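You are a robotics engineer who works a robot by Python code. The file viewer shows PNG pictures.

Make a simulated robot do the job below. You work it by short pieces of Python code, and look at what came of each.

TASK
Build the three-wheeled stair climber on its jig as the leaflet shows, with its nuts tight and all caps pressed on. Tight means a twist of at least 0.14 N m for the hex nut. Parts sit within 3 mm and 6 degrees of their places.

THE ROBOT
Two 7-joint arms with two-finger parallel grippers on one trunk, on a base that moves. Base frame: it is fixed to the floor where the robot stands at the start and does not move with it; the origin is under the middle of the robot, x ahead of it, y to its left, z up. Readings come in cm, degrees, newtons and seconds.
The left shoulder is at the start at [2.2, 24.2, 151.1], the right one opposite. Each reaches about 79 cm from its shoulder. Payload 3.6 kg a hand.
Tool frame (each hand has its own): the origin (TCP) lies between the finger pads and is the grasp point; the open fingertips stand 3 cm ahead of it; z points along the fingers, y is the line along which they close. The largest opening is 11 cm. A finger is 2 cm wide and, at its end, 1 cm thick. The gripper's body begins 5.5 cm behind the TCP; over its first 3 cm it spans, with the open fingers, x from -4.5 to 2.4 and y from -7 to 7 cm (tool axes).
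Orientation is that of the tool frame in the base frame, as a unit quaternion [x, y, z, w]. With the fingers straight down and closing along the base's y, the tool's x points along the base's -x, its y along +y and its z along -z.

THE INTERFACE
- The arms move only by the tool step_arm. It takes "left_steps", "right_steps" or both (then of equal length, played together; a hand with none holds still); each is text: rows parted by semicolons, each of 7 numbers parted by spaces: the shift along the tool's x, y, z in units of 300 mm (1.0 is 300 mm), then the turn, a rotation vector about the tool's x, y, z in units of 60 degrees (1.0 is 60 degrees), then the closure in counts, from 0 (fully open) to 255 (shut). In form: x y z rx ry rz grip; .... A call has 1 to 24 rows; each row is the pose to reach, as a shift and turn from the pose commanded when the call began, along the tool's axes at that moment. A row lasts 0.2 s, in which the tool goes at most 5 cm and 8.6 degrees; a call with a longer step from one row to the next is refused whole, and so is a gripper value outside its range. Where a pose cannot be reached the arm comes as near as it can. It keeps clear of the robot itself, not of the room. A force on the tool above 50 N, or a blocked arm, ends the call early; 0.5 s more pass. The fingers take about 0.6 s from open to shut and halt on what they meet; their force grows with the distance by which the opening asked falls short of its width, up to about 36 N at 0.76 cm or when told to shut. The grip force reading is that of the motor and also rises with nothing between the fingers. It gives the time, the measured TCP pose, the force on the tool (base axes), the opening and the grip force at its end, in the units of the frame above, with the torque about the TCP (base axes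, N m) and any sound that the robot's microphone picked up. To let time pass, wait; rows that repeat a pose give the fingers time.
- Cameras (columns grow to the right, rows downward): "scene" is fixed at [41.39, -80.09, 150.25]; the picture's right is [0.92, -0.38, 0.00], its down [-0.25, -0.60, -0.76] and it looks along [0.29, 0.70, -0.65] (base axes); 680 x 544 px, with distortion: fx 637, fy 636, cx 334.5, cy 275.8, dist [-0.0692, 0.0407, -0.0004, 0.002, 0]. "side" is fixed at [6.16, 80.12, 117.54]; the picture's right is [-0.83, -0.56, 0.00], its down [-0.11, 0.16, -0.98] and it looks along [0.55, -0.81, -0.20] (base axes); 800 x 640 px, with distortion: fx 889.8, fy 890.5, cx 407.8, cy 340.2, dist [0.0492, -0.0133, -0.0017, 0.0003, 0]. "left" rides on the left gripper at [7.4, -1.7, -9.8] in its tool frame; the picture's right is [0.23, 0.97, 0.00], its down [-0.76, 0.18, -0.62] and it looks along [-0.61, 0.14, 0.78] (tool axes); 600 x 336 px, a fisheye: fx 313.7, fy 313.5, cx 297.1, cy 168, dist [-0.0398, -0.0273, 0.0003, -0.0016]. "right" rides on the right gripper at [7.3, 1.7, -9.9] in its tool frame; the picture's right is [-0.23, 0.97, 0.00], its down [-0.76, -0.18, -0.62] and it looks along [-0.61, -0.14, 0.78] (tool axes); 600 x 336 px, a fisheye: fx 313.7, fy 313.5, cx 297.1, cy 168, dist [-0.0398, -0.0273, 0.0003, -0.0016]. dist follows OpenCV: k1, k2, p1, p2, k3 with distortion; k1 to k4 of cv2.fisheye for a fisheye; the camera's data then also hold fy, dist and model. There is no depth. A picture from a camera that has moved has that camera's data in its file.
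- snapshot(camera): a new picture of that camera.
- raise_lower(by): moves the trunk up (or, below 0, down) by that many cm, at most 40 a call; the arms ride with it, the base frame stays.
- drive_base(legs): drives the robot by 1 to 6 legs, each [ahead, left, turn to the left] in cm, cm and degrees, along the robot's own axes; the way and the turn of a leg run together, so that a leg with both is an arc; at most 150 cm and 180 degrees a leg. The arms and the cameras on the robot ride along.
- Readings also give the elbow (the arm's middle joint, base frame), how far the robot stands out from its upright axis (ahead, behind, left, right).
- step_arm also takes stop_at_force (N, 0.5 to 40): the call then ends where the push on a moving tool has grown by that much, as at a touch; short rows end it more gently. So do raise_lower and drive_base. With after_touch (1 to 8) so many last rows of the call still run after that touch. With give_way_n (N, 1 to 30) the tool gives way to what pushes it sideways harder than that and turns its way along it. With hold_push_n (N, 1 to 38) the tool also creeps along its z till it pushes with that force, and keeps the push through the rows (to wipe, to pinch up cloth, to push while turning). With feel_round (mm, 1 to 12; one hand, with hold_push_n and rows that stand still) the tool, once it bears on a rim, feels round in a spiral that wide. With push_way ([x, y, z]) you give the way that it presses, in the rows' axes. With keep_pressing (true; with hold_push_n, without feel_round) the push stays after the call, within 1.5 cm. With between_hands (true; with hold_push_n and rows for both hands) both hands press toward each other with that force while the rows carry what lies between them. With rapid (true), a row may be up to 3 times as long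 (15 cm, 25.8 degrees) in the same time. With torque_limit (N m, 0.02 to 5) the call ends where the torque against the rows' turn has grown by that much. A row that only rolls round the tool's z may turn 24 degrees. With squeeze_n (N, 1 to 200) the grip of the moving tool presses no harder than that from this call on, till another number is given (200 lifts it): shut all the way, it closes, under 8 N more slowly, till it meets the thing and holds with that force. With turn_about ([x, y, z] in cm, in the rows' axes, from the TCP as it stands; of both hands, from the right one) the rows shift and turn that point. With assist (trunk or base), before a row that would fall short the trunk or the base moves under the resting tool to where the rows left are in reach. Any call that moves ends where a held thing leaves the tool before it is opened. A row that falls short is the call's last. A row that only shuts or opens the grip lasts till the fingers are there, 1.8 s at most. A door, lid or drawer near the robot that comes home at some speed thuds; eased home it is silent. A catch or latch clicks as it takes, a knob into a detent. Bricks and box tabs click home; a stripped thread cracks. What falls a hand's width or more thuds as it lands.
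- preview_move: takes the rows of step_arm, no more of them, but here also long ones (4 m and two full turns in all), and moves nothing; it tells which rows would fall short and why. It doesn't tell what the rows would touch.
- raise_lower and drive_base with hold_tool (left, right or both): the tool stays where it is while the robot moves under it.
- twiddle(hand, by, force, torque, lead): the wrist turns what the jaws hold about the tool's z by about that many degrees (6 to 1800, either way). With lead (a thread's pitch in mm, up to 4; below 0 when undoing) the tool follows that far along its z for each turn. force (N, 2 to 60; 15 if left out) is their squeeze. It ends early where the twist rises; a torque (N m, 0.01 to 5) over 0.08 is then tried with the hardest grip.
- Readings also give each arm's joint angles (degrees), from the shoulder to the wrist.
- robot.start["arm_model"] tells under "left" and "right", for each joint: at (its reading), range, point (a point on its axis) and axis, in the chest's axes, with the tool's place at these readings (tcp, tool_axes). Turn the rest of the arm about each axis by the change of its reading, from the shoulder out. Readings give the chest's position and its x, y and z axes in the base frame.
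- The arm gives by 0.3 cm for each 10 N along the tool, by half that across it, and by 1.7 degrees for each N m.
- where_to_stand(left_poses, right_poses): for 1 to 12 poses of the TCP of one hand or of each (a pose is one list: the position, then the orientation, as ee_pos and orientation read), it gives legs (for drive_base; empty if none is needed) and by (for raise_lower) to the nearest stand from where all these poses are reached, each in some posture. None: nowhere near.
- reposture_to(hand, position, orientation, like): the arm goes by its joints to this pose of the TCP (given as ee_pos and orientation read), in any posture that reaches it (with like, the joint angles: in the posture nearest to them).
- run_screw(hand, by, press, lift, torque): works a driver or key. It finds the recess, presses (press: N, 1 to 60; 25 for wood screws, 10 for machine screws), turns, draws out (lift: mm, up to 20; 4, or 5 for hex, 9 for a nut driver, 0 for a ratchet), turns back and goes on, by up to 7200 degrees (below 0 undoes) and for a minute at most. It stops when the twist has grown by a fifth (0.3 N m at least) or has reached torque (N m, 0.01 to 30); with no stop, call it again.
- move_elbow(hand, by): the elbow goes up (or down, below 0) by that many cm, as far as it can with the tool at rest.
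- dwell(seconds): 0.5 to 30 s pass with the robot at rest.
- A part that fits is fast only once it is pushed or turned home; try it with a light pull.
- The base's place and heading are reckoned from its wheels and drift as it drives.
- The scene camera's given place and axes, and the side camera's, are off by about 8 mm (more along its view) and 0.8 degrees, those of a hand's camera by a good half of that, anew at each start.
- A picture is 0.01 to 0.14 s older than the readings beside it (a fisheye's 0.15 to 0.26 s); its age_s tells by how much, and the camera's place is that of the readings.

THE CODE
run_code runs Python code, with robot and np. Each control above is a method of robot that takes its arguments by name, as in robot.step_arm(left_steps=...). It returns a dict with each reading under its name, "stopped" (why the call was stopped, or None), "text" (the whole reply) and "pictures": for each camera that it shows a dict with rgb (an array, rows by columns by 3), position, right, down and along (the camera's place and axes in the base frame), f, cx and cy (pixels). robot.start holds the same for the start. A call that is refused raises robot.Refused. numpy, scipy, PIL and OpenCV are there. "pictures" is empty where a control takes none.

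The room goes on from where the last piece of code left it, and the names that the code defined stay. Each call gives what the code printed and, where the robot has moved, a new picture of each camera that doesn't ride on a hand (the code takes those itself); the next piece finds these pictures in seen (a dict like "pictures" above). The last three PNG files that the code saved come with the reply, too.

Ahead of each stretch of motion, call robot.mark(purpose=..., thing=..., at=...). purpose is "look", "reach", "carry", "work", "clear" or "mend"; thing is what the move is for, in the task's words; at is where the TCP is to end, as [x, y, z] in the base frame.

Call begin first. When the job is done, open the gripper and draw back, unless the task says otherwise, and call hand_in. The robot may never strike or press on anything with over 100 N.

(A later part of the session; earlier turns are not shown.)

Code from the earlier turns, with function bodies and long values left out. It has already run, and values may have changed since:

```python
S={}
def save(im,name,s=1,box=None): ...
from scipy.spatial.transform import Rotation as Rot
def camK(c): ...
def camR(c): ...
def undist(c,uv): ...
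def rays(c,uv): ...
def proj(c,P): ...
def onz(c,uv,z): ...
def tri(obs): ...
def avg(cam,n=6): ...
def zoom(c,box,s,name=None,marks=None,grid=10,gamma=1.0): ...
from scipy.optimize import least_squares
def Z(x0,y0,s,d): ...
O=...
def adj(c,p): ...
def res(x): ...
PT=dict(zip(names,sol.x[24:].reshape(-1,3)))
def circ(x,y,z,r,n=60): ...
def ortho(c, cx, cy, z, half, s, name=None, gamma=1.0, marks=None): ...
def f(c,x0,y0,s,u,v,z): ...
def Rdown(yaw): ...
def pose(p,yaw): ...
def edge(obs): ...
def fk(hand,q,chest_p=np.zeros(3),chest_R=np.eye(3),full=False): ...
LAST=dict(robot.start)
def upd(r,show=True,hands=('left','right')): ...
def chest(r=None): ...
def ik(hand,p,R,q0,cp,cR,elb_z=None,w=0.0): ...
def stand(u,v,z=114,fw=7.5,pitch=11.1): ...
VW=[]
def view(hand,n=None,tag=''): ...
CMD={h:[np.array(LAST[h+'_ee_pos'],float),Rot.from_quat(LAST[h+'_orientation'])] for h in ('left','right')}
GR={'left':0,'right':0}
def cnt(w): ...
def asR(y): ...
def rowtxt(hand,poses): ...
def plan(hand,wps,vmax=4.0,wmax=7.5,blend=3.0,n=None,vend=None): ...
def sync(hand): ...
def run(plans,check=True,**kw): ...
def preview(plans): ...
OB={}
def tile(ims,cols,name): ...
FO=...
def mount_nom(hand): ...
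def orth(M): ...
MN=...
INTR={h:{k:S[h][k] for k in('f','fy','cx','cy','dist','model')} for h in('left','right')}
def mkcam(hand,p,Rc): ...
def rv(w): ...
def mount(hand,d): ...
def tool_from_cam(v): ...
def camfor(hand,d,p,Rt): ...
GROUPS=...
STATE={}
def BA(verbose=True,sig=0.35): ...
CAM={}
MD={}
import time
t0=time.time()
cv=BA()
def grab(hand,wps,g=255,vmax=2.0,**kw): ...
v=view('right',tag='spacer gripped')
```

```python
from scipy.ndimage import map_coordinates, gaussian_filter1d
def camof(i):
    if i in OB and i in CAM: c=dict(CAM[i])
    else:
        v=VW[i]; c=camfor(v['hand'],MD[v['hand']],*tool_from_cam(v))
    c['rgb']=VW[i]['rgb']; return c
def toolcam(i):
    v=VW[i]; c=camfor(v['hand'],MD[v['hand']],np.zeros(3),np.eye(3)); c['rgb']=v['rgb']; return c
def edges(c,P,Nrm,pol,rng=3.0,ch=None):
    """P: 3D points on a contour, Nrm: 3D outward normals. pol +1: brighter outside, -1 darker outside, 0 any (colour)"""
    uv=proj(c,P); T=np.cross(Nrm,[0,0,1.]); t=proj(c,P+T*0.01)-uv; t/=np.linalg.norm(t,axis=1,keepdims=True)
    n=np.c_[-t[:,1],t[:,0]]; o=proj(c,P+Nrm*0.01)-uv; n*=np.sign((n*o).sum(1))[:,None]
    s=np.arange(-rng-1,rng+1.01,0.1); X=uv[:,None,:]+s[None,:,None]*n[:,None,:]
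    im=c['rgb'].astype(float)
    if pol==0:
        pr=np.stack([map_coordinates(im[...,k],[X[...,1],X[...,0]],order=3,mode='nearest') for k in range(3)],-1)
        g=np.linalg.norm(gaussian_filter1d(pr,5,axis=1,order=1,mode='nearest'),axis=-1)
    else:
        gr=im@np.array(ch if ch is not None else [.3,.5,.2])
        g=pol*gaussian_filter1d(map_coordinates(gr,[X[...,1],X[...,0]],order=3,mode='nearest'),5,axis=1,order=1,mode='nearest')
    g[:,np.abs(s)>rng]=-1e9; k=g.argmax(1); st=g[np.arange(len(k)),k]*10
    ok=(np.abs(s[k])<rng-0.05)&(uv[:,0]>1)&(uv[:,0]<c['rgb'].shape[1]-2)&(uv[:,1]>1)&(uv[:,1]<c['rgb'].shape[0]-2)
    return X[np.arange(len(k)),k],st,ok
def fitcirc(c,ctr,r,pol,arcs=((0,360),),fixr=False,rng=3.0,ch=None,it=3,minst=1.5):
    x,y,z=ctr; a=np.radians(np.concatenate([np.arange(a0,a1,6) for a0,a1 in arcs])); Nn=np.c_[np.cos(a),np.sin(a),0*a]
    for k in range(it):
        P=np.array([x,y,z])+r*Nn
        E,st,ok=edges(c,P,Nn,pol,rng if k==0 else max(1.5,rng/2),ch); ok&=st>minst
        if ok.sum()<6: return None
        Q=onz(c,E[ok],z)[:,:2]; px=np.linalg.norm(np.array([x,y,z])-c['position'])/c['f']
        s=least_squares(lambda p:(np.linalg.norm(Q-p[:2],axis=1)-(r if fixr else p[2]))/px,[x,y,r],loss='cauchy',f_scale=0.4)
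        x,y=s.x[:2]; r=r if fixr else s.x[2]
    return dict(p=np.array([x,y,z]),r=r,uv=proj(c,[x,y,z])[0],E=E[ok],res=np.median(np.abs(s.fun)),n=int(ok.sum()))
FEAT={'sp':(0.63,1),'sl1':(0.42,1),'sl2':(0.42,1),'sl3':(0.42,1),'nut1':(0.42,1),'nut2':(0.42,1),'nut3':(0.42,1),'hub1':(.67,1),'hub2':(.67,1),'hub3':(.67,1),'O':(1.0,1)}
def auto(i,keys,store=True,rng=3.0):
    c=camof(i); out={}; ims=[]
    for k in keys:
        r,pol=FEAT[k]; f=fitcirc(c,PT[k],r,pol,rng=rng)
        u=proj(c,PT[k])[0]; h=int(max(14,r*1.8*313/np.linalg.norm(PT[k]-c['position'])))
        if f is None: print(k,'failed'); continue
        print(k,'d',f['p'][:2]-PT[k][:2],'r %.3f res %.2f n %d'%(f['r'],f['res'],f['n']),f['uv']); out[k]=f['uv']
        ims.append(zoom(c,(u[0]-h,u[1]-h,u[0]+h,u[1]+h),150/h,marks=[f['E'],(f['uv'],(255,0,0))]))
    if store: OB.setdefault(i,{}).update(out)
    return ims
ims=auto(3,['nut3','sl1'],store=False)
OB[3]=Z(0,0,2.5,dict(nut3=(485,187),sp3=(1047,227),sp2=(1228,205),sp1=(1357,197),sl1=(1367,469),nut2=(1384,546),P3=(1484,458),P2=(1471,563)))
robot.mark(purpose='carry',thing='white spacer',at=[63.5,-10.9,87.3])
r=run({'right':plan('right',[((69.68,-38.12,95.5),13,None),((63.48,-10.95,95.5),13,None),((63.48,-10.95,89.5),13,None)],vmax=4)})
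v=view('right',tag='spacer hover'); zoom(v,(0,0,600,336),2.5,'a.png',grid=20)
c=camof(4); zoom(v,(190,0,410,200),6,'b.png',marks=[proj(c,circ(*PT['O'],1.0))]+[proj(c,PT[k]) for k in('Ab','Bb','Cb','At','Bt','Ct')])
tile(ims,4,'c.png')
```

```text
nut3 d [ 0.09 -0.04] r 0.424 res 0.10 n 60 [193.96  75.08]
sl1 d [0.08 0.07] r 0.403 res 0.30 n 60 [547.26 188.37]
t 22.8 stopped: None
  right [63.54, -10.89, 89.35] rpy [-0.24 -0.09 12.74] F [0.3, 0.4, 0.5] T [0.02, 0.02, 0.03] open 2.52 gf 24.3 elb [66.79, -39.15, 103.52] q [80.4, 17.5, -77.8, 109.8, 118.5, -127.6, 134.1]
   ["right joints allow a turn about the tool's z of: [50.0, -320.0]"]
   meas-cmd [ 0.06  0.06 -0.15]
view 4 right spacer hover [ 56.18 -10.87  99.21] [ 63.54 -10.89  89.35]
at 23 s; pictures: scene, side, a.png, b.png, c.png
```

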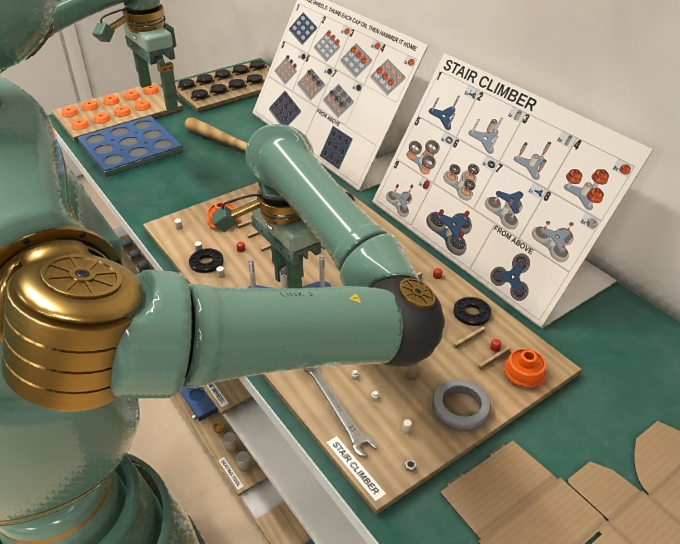

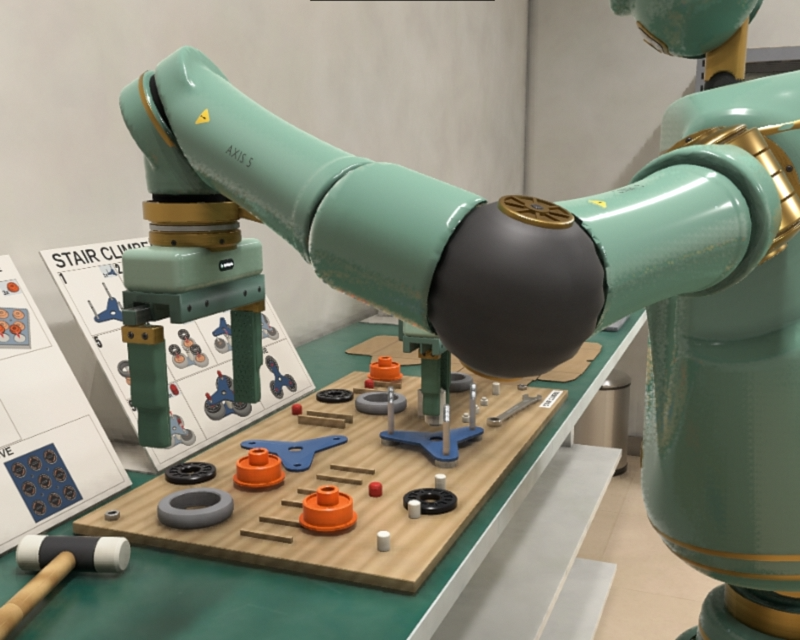

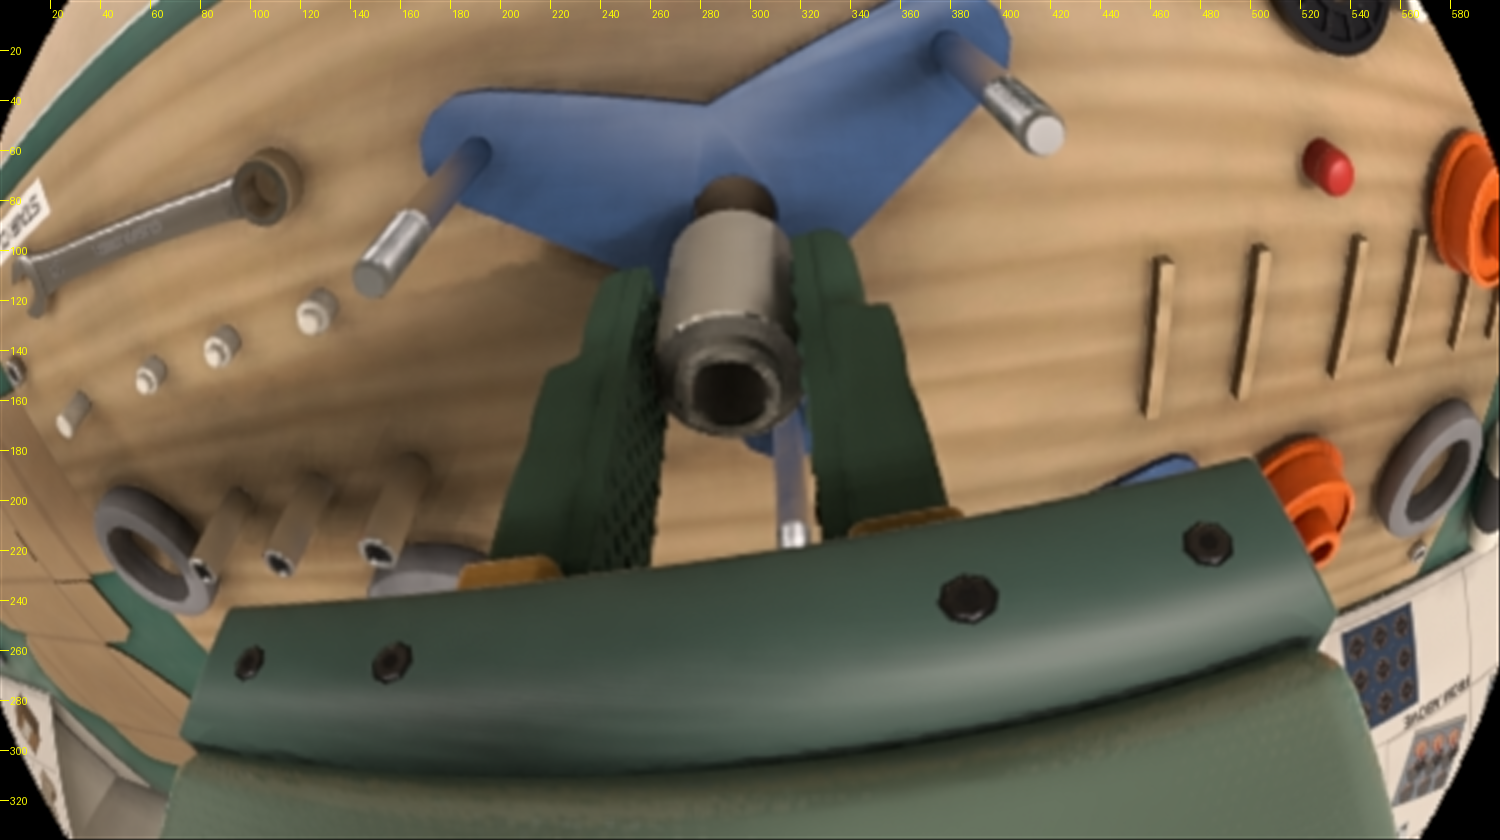

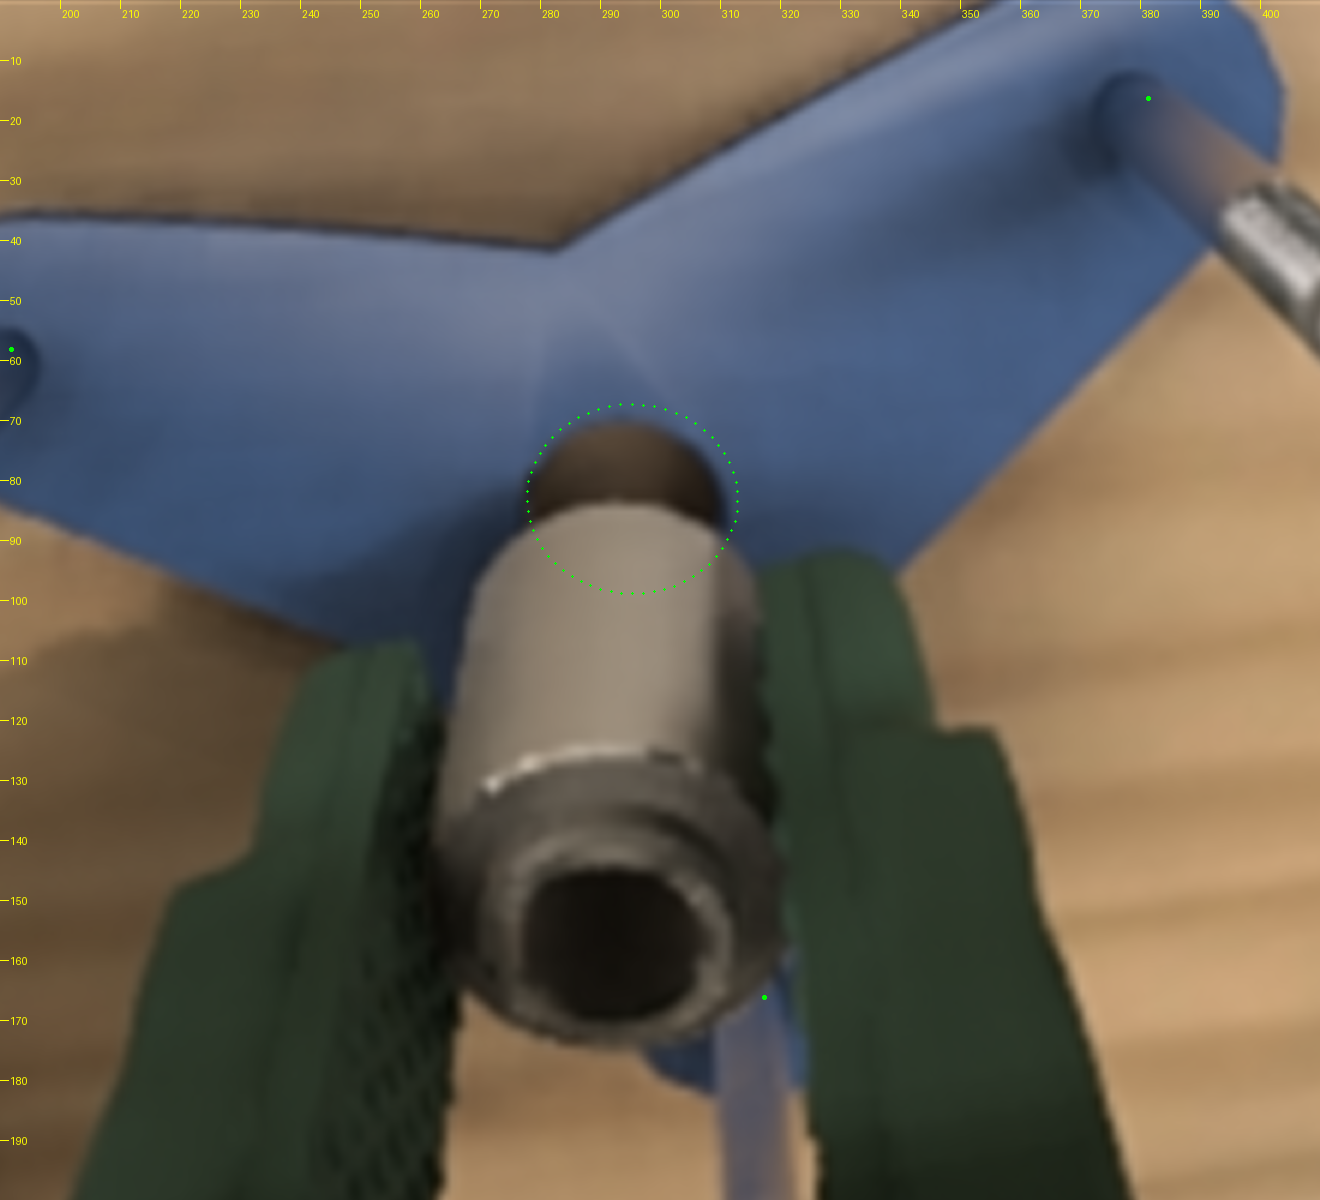

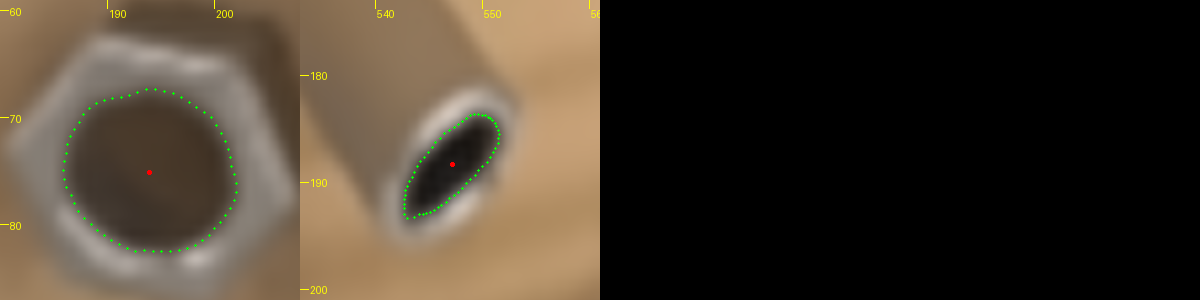

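```python
OB[4]=Z(0,0,2.5,dict(At=(1045,135),Ct=(373,279),sp1=(312,319),sp2=(216,354),sp3=(144,382),sl1=(377,552),sl2=(278,563),sl3=(203,571),nut3=(13,373),hub2=(1321,549),nut1=(1417,551)))
cv=BA(False)
ims=auto(4,['sl1','sl2','sl3'])+auto(3,['nut3','sl1'])+auto(2,['sl1','sl2','nut3','sp'])+auto(0,['sl3','nut3','sp'])
c=camof(4)
for k,rr in (('At',0.36),('Ct',0.36)):
    f=fitcirc(c,PT[k],rr,0); print(k,f['p']-PT[k],f['r'],f['res']); u=f['uv']; ims.append(zoom(c,(u[0]-15,u[1]-15,u[0]+15,u[1]+15),10,marks=[f['E'],(f['uv'],(255,0,0))]))
f=fitcirc(c,PT['O'],0.95,0,arcs=((100,285),)); print('O',f['p']-PT['O'],f['r'],f['res']); u=f['uv']; ims.append(zoom(c,(u[0]-25,u[1]-25,u[0]+25,u[1]+25),6,marks=[f['E'],(f['uv'],(255,0,0))]))
OB[4]['O']=f['uv']
tc=toolcam(4)
f=fitcirc(tc,(0,0,0.16),0.65,1); print('spacer top in tool',f['p'],f['r'],f['res']); u=f['uv']; ims.append(zoom(c,(u[0]-25,u[1]-25,u[0]+25,u[1]+25),6,marks=[f['E'],(f['uv'],(255,0,0))]))
f=fitcirc(tc,(0,0,4.56),1.3,0,arcs=((-60,80),),fixr=True); print('spacer foot in tool',f['p'],f['r'],f['res']); u=f['uv']; ims.append(zoom(c,(u[0]-30,u[1]-30,u[0]+30,u[1]+30),5,marks=[f['E'],(f['uv'],(255,0,0))]))
tile(ims,4,'a.png')
cv=BA()
for k in ['sp','sl1','sl2','sl3','O','At','Bt','Ct','Ab','cNR','nut3']: print(k,PT[k],cv[k])
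def toolpose(i):
    p,R=tool_from_cam(VW[i]); d=STATE.get(('v',i),np.zeros(6)); return p+d[:3],rv(d[3:])@R
def rpy(R): return (Rot.from_matrix(R)*Rot.from_quat([0,1,0,0]).inv()).as_euler('xyz',degrees=True)
for i in (0,2,3,4):
    p,R=toolpose(i); print(i,p,rpy(R),'read',VW[i]['tcp'],'cam',tool_from_cam(VW[i])[0],rpy(tool_from_cam(VW[i])[1]))
p,R=toolpose(4); print('O in tool',R.T@(PT['O']-p))
```

```text
sl1 d [ 0.08 -0.07] r 0.398 res 0.38 n 60 [150.57 221.13]
sl2 d [ 0.14 -0.07] r 0.423 res 0.31 n 58 [111.51 226.08]
sl3 d [ 0.05 -0.13] r 0.371 res 0.20 n 60 [ 80.54 228.27]
nut3 d [ 0.01 -0.  ] r 0.425 res 0.11 n 60 [193.96  75.07]
sl1 d [0.02 0.09] r 0.402 res 0.33 n 60 [547.26 188.39]
sl1 d [0.01 0.04] r 0.414 res 0.17 n 60 [518.54 154.58]
sl2 d [-0.01  0.02] r 0.415 res 0.13 n 60 [470.75 164.91]
nut3 d [ 0.   -0.01] r 0.420 res 0.11 n 60 [214.31  55.89]
sp d [-0.   -0.01] r 0.623 res 0.45 n 60 [293.15 113.94]
sl3 d [-0.01  0.04] r 0.390 res 0.27 n 60 [385.26 136.  ]
nut3 d [ 0.02 -0.02] r 0.408 res 0.04 n 60 [260.61  59.7 ]
sp d [0. 0.] r 0.595 res 0.20 n 60 [311.86  94.57]
At [ 0.01 -0.    0.  ] 0.29911438831007037 0.10425377476187286
Ct [ 0.   -0.04  0.  ] 0.3850414738108259 0.25262221460573464
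O [ 0.04 -0.03  0.  ] 0.9794769008437021 0.18386348875242903
spacer top in tool [-0.2  -0.02  0.16] 0.6630467473819864 0.23527300064511716
spacer foot in tool [-0.19 -0.02  4.56] 1.3 0.09819391147249702
mL [-0.24 -0.2  -0.62 -0.   -0.52 -0.31] +- [0.06 0.04 0.09 0.11 0.18 0.09]
mR [-0.09  0.14 -0.04  0.14 -0.57 -0.31] +- [0.05 0.03 0.09 0.08 0.11 0.08]
scene [ 0.8   0.58 -0.86  0.07 -0.18  0.01] +- [0.21 0.13 0.24 0.1  0.13 0.11]
side [-0.    0.04 -0.15  0.28 -0.11 -0.29] +- [0.18 0.2  0.18 0.05 0.07 0.09]
off [ 0.35 -0.12 -0.04] +- [0.1  0.11 0.1 ]
sL [ 0.01  0.01  0.01 -0.01 -0.05 -0.  ] +- [0.05 0.05 0.05 0.07 0.09 0.07]
sR [-0.01 -0.01  0.03 -0.01 -0.02  0.04] +- [0.05 0.05 0.05 0.07 0.07 0.08]
fin [0.98 3.   0.1 ] +- [0.01 0.05 0.02]
scr [ 2.4 -6.5  3.   6. ] +- [1. 1. 1. 1.]
('v', 0) [ 0.05 -0.05 -0.08 -0.01 -0.04 -0.02] +- [0.05 0.04 0.05 0.07 0.08 0.06]
('v', 1) [ 0.04 -0.02  0.   -0.01  0.01  0.03] +- [0.06 0.05 0.05 0.07 0.08 0.08]
('v', 2) [ 0.01  0.01 -0.01 -0.03  0.06  0.03] +- [0.04 0.03 0.04 0.07 0.1  0.06]
('v', 3) [-0.04  0.02 -0.   -0.04  0.04 -0.09] +- [0.04 0.03 0.03 0.08 0.09 0.08]
('v', 4) [-0.07  0.03  0.02  0.11 -0.05  0.08] +- [0.05 0.04 0.04 0.1  0.09 0.08]
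scene rms 0.56 max 1.7 | side rms 0.72 max 2.0 | right rms 0.81 max 2.4 | left rms 0.99 max 2.4 | 0 rms 0.80 max 2.4 | 2 rms 0.53 max 1.3 | 1 rms 0.71 max 1.4 | 3 rms 0.77 max 2.1 | 4 rms 1.07 max 2.9 | prior rms 0.75 max 2.1 | fleft rms 0.83 max 1.4 | fright rms 0.67 max 1.3 | geo rms 0.28 max 0.8 | 
sp [ 69.72 -38.14  86.17] [0.07 0.04 0.11]
sl1 [ 72.59 -21.64  85.43] [0.07 0.04 0.1 ]
sl2 [ 73.62 -25.99  85.42] [0.07 0.04 0.1 ]
sl3 [ 74.61 -30.38  85.42] [0.07 0.05 0.1 ]
O [ 63.54 -10.97  82.75] [0.07 0.05 0.11]
At [59.31 -6.39 88.85] [0.07 0.05 0.1 ]
Bt [69.52 -9.46 88.85] [0.07 0.06 0.1 ]
Ct [ 61.7  -16.82  88.84] [0.06 0.04 0.1 ]
Ab [59.31 -6.39 82.77] [0.07 0.05 0.11]
cNR [ 61.55 -46.67  81.38] [0.08 0.06 0.11]
nut3 [ 67.72 -43.07  82.04] [0.07 0.04 0.11]
0 [ 64.84 -39.75 101.88] [ 0.1  -0.09 12.86] read [ 64.78 -39.73 102.  ] cam [ 64.79 -39.7  101.96] [ 0.13 -0.05 12.88]
2 [ 69.28 -38.17  90.41] [-0.03  0.27 12.85] read [ 69.13 -38.25  90.44] cam [ 69.27 -38.19  90.41] [-0.02  0.2  12.81]
3 [ 69.63 -38.13  86.28] [-0.33  0.03 12.73] read [ 69.57 -38.17  86.43] cam [ 69.68 -38.15  86.28] [-0.3  -0.01 12.83]
4 [ 63.62 -10.98  89.38] [-0.24 -0.05 12.89] read [ 63.54 -10.89  89.35] cam [ 63.69 -11.01  89.36] [-0.34  0.02 12.81]
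O in tool [0.08 0.06 6.63]
at 23 s; pictures: a.png
```

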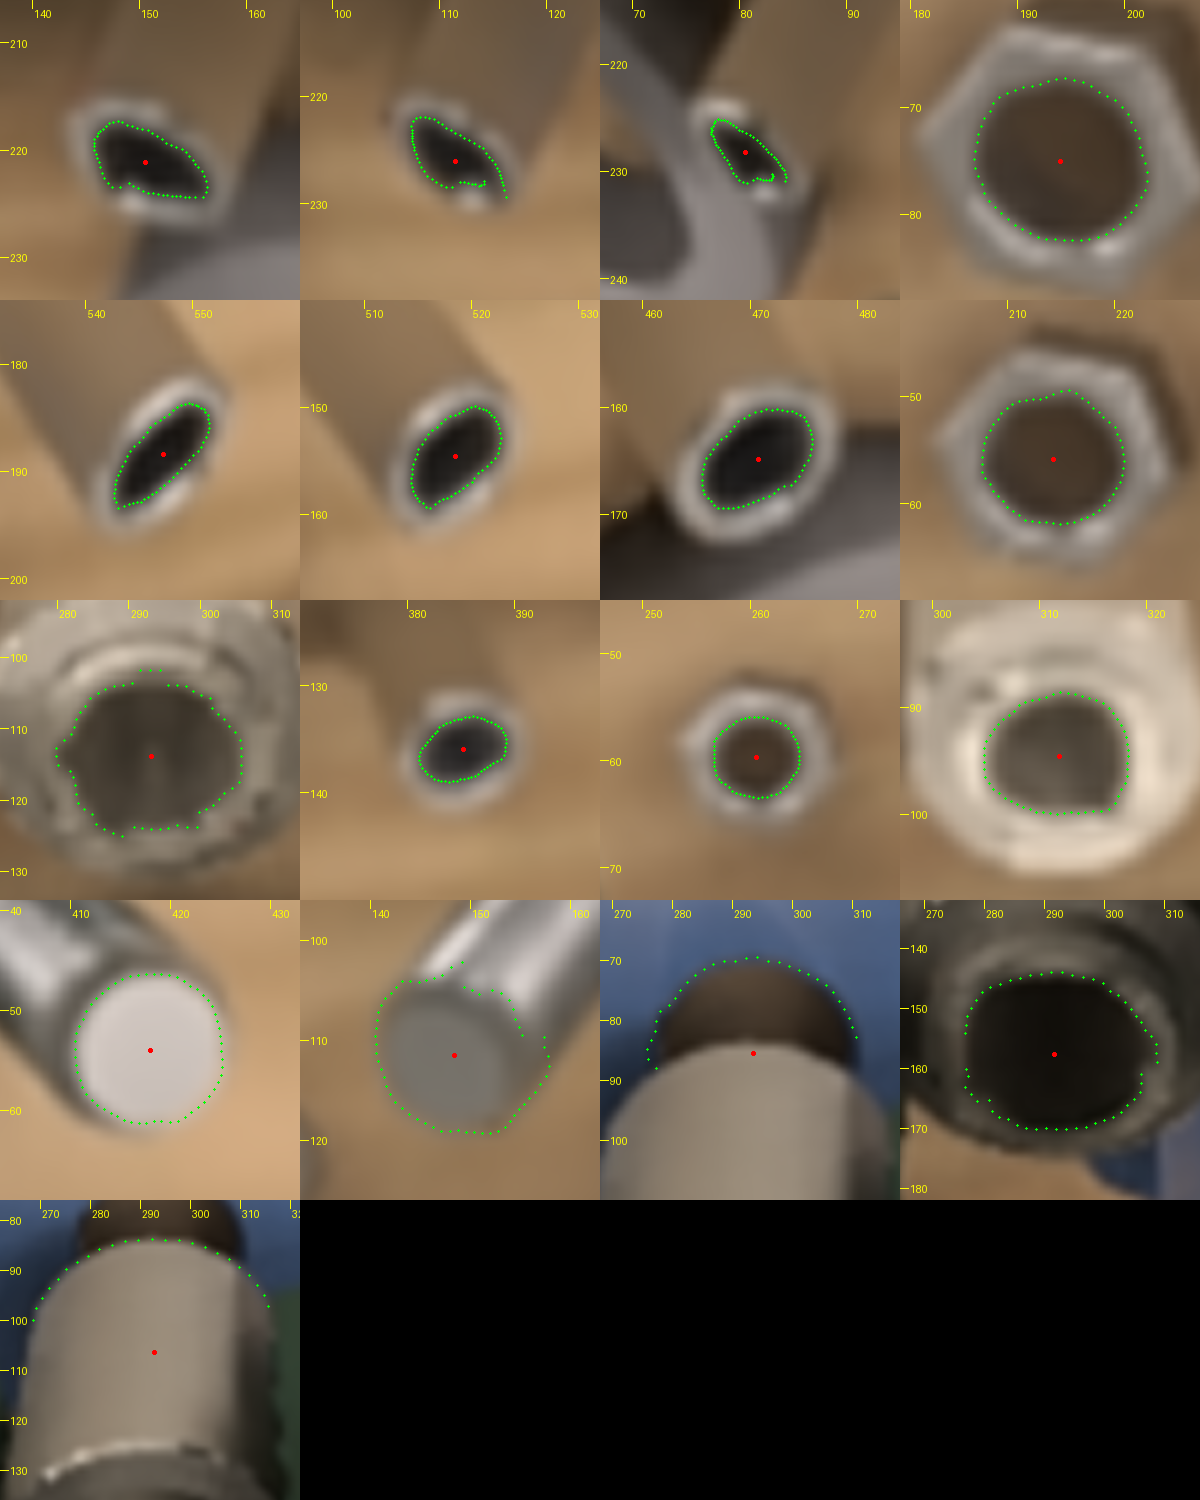

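```python
def lower(hand,xy,z0,z1,f=5,step=0.25,R=None,**kw):
    """glide to (xy,z0), then straight down to z1, stop at force f"""
    ps=plan(hand,[((xy[0],xy[1],z0),R,None)],vmax=0.6)
    n=int(np.ceil((z0-z1)/step)); R=ps[-1][1]; g=ps[-1][2]
    ps+= [(np.array([xy[0],xy[1],z0+(z1-z0)*(k+1)/n]),R,g) for k in range(n)]
    return run({hand:ps[-24:]},stop_at_force=f,**kw)
r=lower('right',(63.28,-10.92),88.1,87.0,f=5,step=0.2)
v=view('right',tag='spacer down'); print(tool_from_cam(v)[0]); zoom(v,(190,0,410,200),5,'a.png')
```

```text
t 25.7 stopped: stopped in row 11 (right hand): the force on the tool changed by as much as was asked; the commanded pose now lies on the row's line, as far along as the tool got
  right [63.24, -10.9, 87.21] rpy [-0.24 -0.09 12.86] F [-0.1, 0.3, 1.6] T [0.04, 0.0, 0.0] open 2.52 gf 24.1 elb [65.99, -39.21, 101.3] q [76.3, 17.3, -77.5, 109.4, 114.4, -127.7, 132.9]
   ["right joints allow a turn about the tool's z of: [50.0, -320.0]", "stopped in row 11 (right hand): the force on the tool changed by as much as was asked; the commanded pose now lies on the row's line, as far along as the tool got"]
   meas-cmd [-0.04  0.02  0.21]
view 5 right spacer down [ 55.87 -10.8   96.97] [ 63.24 -10.9   87.21]
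[ 63.39 -10.92  87.12]
at 26 s; pictures: scene, side, a.png
```

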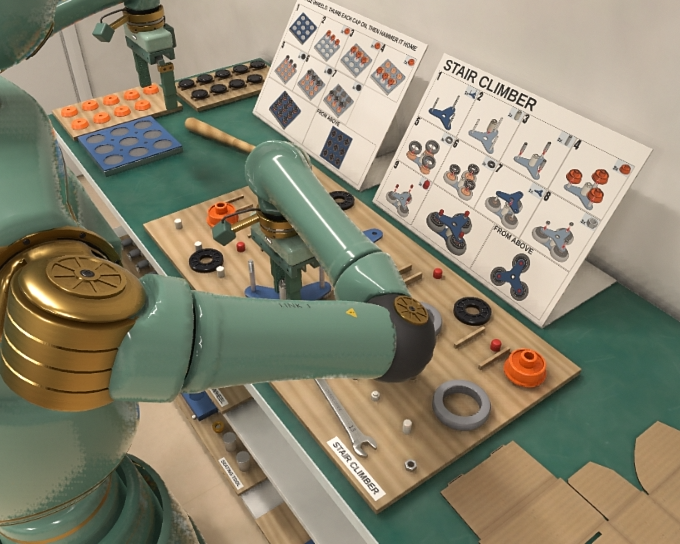

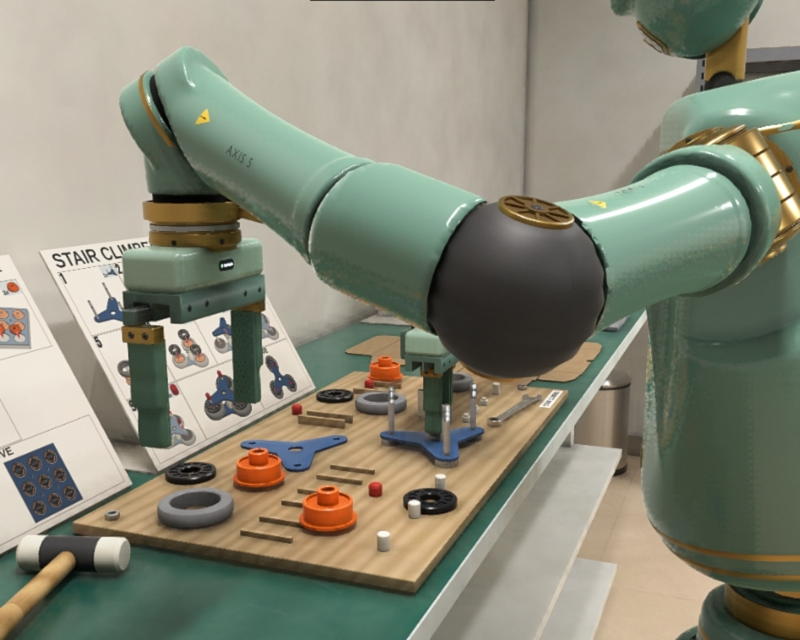

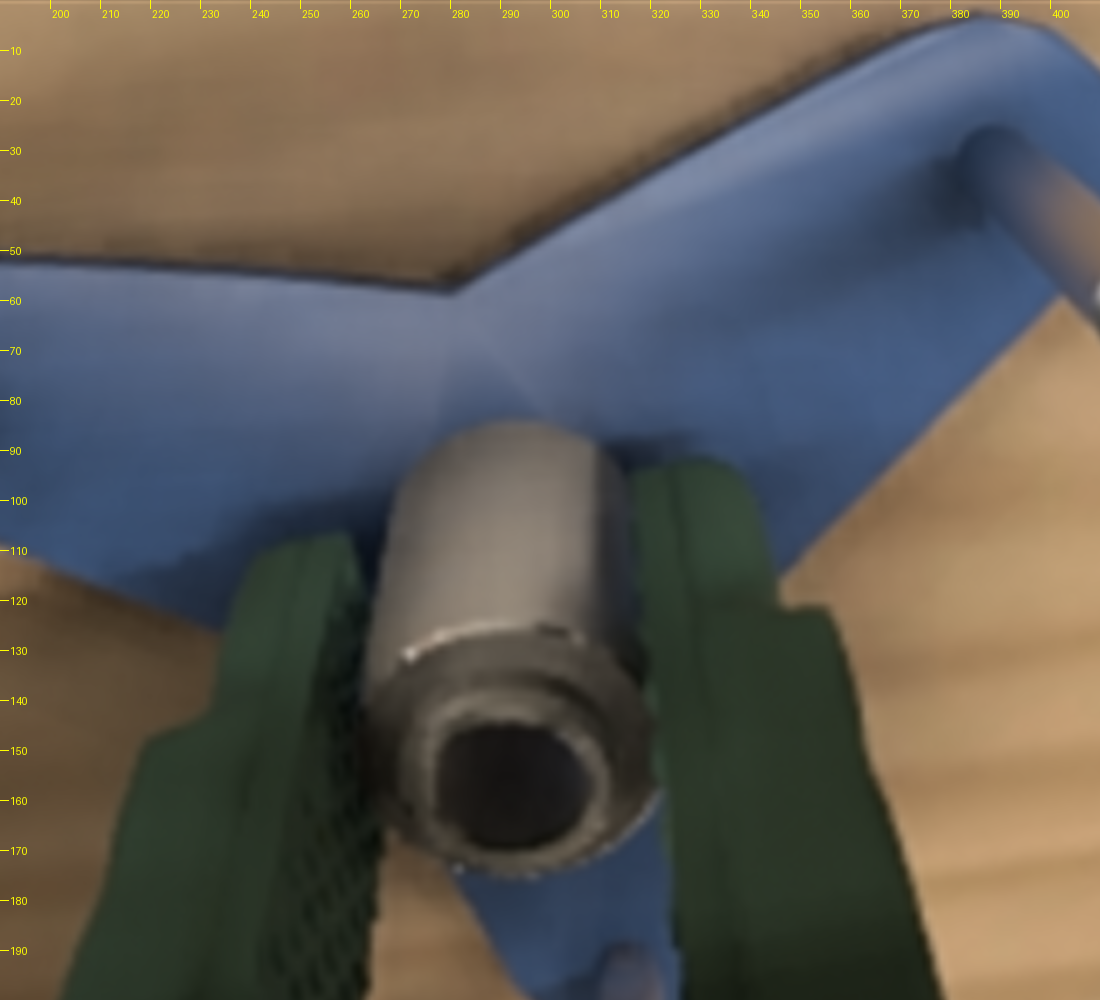

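```python
def letgo(hand,w,**kw):
    p,R=CMD[hand]; return [(p,R,cnt(w))]
def release_and(hand,w,wps,vmax=4.0,blend=3.0,**kw):
    pre=letgo(hand,w); GR[hand]=cnt(w)
    ps=plan(hand,wps,vmax=vmax,blend=blend)
    if len(ps)>23: ps=plan(hand,wps,vmax=vmax,blend=blend,n=23)
    return run({hand:pre+ps},**kw)
CMD['right'][0][2]=87.17
p=CMD['right'][0].copy()
robot.mark(purpose='clear',thing='white spacer',at=[p[0],p[1],93.0])
r=release_and('right',3.8,[((p[0],p[1],91.0),13,None)],vmax=2.5) if False else None
robot.mark(purpose='reach',thing='steel sleeve 1',at=[72.6,-21.6,86.4])
r=release_and('right',3.8,[((p[0],p[1],93.6),13,None),((72.55,-21.62,93.6),13,cnt(3.0)),((72.55,-21.62,89.5),13,None)],vmax=3.5,blend=1.8)
v=view('right',tag='above sl1'); i=len(VW)-1; zoom(v,(0,0,600,336),2.5,'a.png',grid=20)
ims=auto(i,['sl1','sl2','sl3','nut2'],store=False); tile(ims,4,'b.png')
```

```text
t 28.7 stopped: None
  right [72.6, -21.73, 89.57] rpy [-0.01 -0.11 12.86] F [0.8, -0.1, -0.7] T [0.02, 0.01, -0.01] open 3.13 gf 0.1 elb [64.7, -49.07, 102.88] q [74.9, 35.0, -66.3, 107.8, 118.7, -130.1, 113.3]
   ["right joints allow a turn about the tool's z of: [70.0, -300.0]"]
   meas-cmd [ 0.05 -0.11  0.07]
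view 6 right above sl1 [ 65.17 -21.55  99.39] [ 72.6  -21.73  89.57]
sl1 d [0.08 0.1 ] r 0.450 res 0.24 n 60 [294.59 106.77]
sl2 d [0.06 0.05] r 0.438 res 0.22 n 60 [212.4  124.77]
sl3 d [0.05 0.06] r 0.436 res 0.19 n 60 [146.29 141.65]
nut2 d [0.16 0.03] r 0.408 res 0.13 n 60 [418.27 177.34]
at 29 s; pictures: scene, side, a.png, b.png
```

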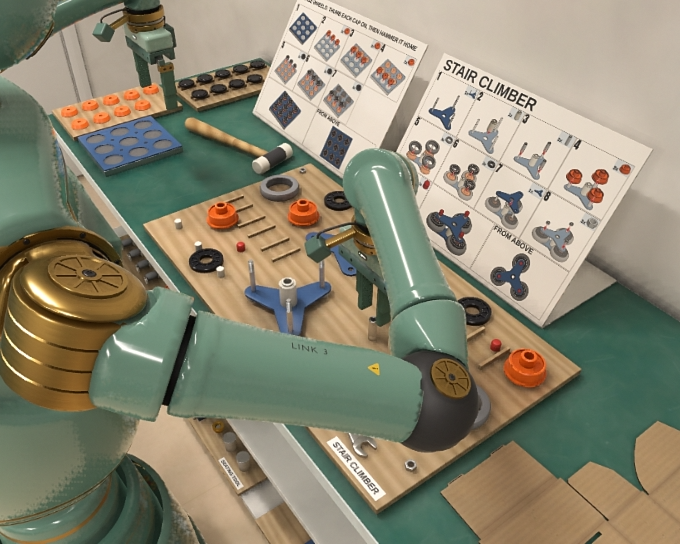

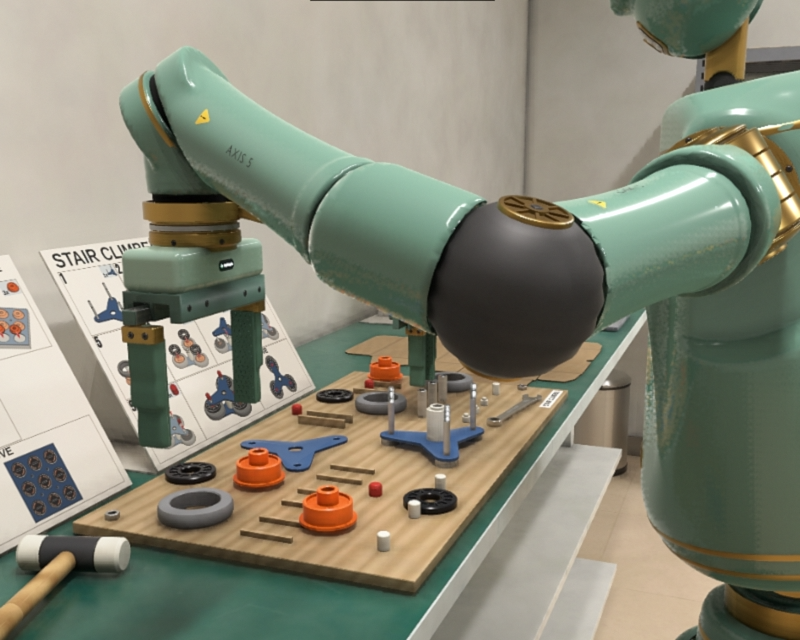

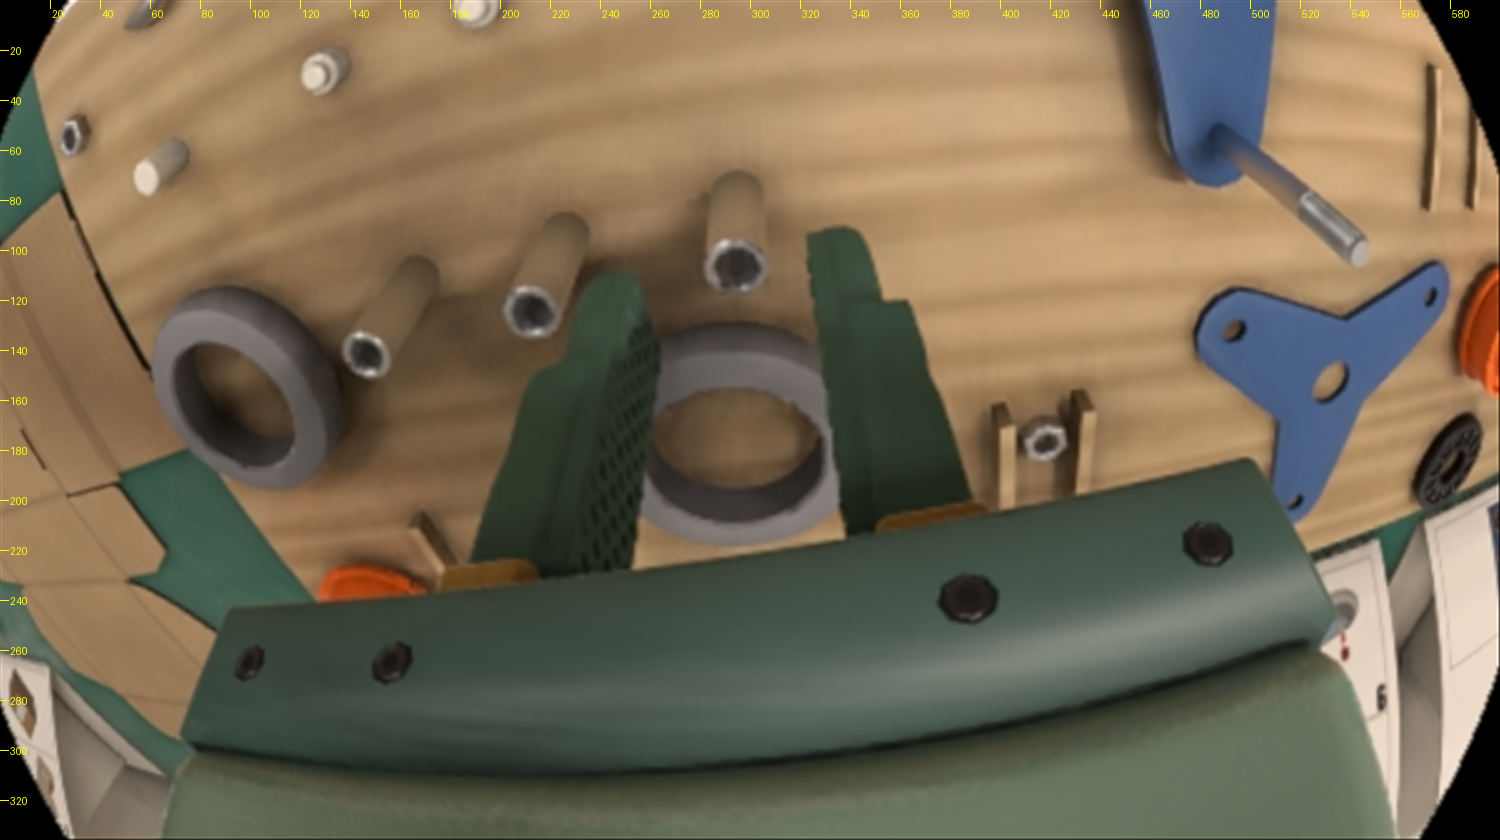

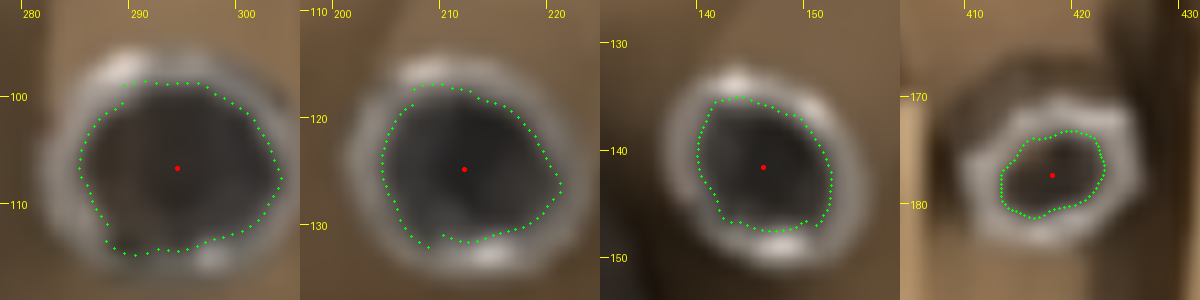

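```python
OB[6]=Z(0,0,2.5,dict(sp3=(315,76),nut3=(70,138),Bt=(1359,251),P3=(1234,330),P1=(1430,295),Pc=(1330,382),P2=(1296,501)))
ims=auto(6,['sl1','sl2','sl3','nut2'])
cv=BA(False)
p,R=toolpose(6); print('tool',p,rpy(R),'cmd',CMD['right'][0],'sl1',PT['sl1'],'in tool',R.T@(PT['sl1']-p),MD['right'])
d=PT['sl1'][:2]-(p+R[:,2]*(p[2]-PT['sl1'][2]))[:2]*0-p[:2]
xy=CMD['right'][0][:2]+d; print(xy)
robot.mark(purpose='reach',thing='steel sleeve 1',at=[xy[0],xy[1],86.4])
r=grab('right',[((xy[0],xy[1],87.8),13,None),((xy[0],xy[1],86.4),13,None)],squeeze_n=15)
v=view('right',tag='sl1 gripped'); print(tool_from_cam(v)[0])
zoom(v,(230,60,360,220),5,'a.png')
```

```text
sl1 d [0.08 0.1 ] r 0.450 res 0.24 n 60 [294.59 106.77]
sl2 d [0.06 0.05] r 0.438 res 0.22 n 60 [212.4  124.77]
sl3 d [0.05 0.06] r 0.436 res 0.19 n 60 [146.29 141.65]
nut2 d [0.16 0.03] r 0.408 res 0.13 n 60 [418.27 177.34]
tool [ 72.65 -21.68  89.52] [-0.09  0.01 12.91] cmd [ 72.55 -21.62  89.5 ] sl1 [ 72.63 -21.59  85.41] in tool [0.   0.1  4.12] [-0.1   0.14 -0.04  0.12 -0.53 -0.31]
[ 72.52 -21.53]
t 31.3 stopped: None
  right [72.67, -21.75, 86.37] rpy [-0.09  0.24 12.86] F [0.1, -0.4, 1.1] T [-0.02, -0.04, 0.01] open 1.22 gf 13.2 elb [63.61, -48.6, 100.38] q [69.6, 33.9, -64.8, 106.3, 112.7, -128.6, 110.2]
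   ["right joints allow a turn about the tool's z of: [70.0, -300.0]"]
   meas-cmd [ 0.15 -0.22 -0.03]
view 7 right sl1 gripped [ 65.25 -21.48  96.13] [ 72.67 -21.75  86.37]
[ 72.74 -21.55  86.26]
at 31 s; pictures: scene, side, a.png
```

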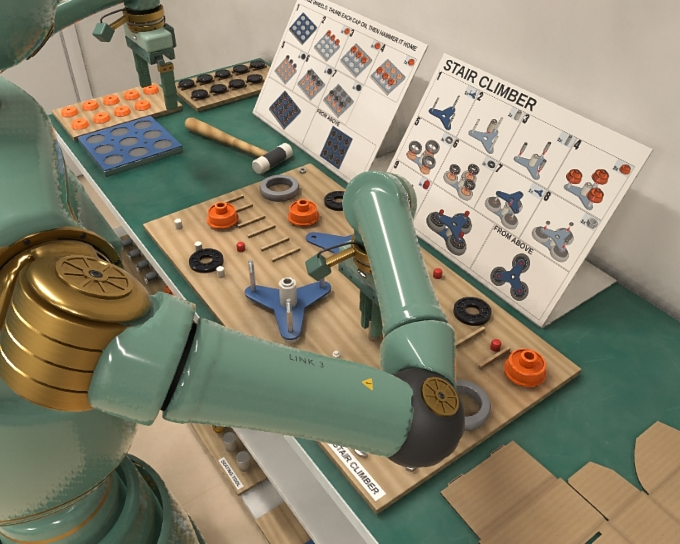

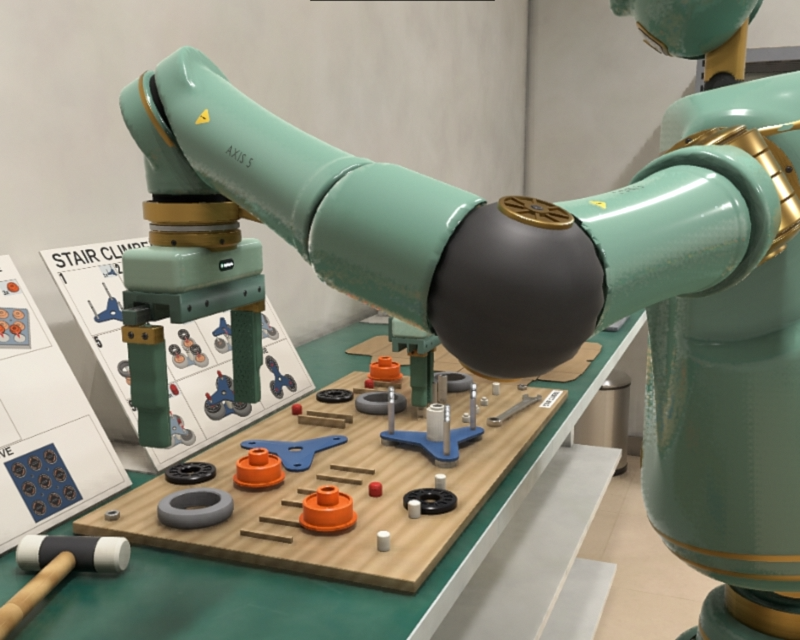

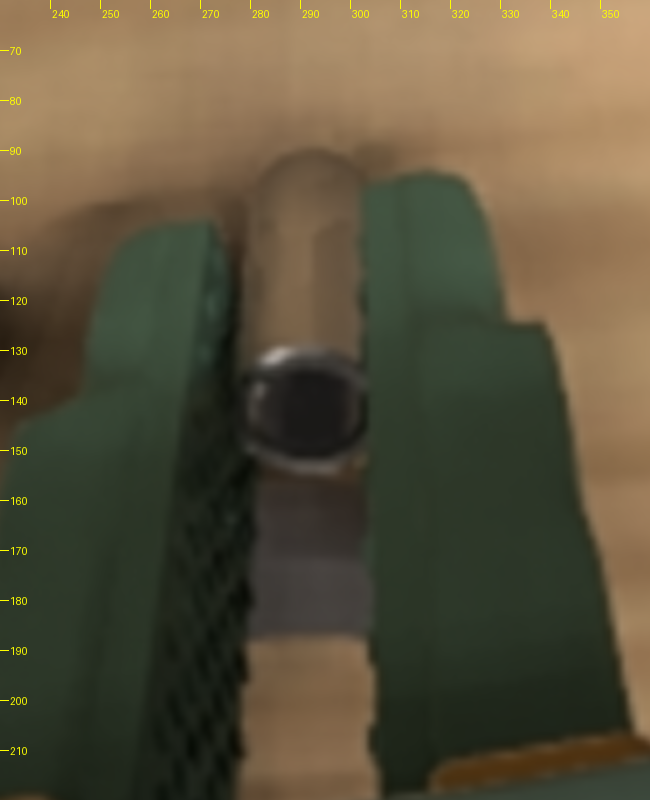

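```python
def run(plans,check=True,**kw):
    args={h+'_steps':rowtxt(h,ps) for h,ps in plans.items()}
    if check:
        t=robot.preview_move(**args)['text']
        if 'every row is in reach' not in t: raise RuntimeError(t)
    r=robot.step_arm(**args,**kw); upd(r,hands=tuple(plans))
    for h,ps in plans.items():
        CMD[h]=[np.array(ps[-1][0],float),ps[-1][1]]; GR[h]=ps[-1][2]
        print('   meas-cmd',np.array(LAST[h+'_ee_pos'])-CMD[h][0])
    return r
p=CMD['right'][0].copy()
robot.mark(purpose='carry',thing='steel sleeve 1',at=[59.3,-6.4,87.8])
r=run({'right':plan('right',[((p[0],p[1],95.9),13,None),((59.25,-6.38,95.9),13,None)],vmax=3.5,blend=3)})
v=view('right',tag='sl1 hover A'); i=len(VW)-1; print(tool_from_cam(v)[0]); zoom(v,(0,0,600,336),2.5,'a.png',grid=20)
c=camof(i); zoom(v,(240,20,350,170),8,'b.png',marks=[proj(c,circ(*PT['At'],0.4))])
```

```text
t 34.1 stopped: None
  right [59.08, -6.47, 95.81] rpy [-0.09  0.24 12.86] F [-0.2, 0.5, -0.1] T [-0.04, -0.02, 0.0] open 1.23 gf 13.2 elb [67.28, -33.85, 109.42] q [92.9, 8.0, -79.7, 109.0, 130.0, -126.6, 144.8]
   ["right joints allow a turn about the tool's z of: [90.0, -340.0]"]
   meas-cmd [-0.17 -0.09 -0.09]
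view 8 right sl1 hover A [ 51.71  -6.33 105.51] [59.08 -6.47 95.81]
[59.22 -6.43 95.65]
at 34 s; pictures: scene, side, a.png, b.png
```

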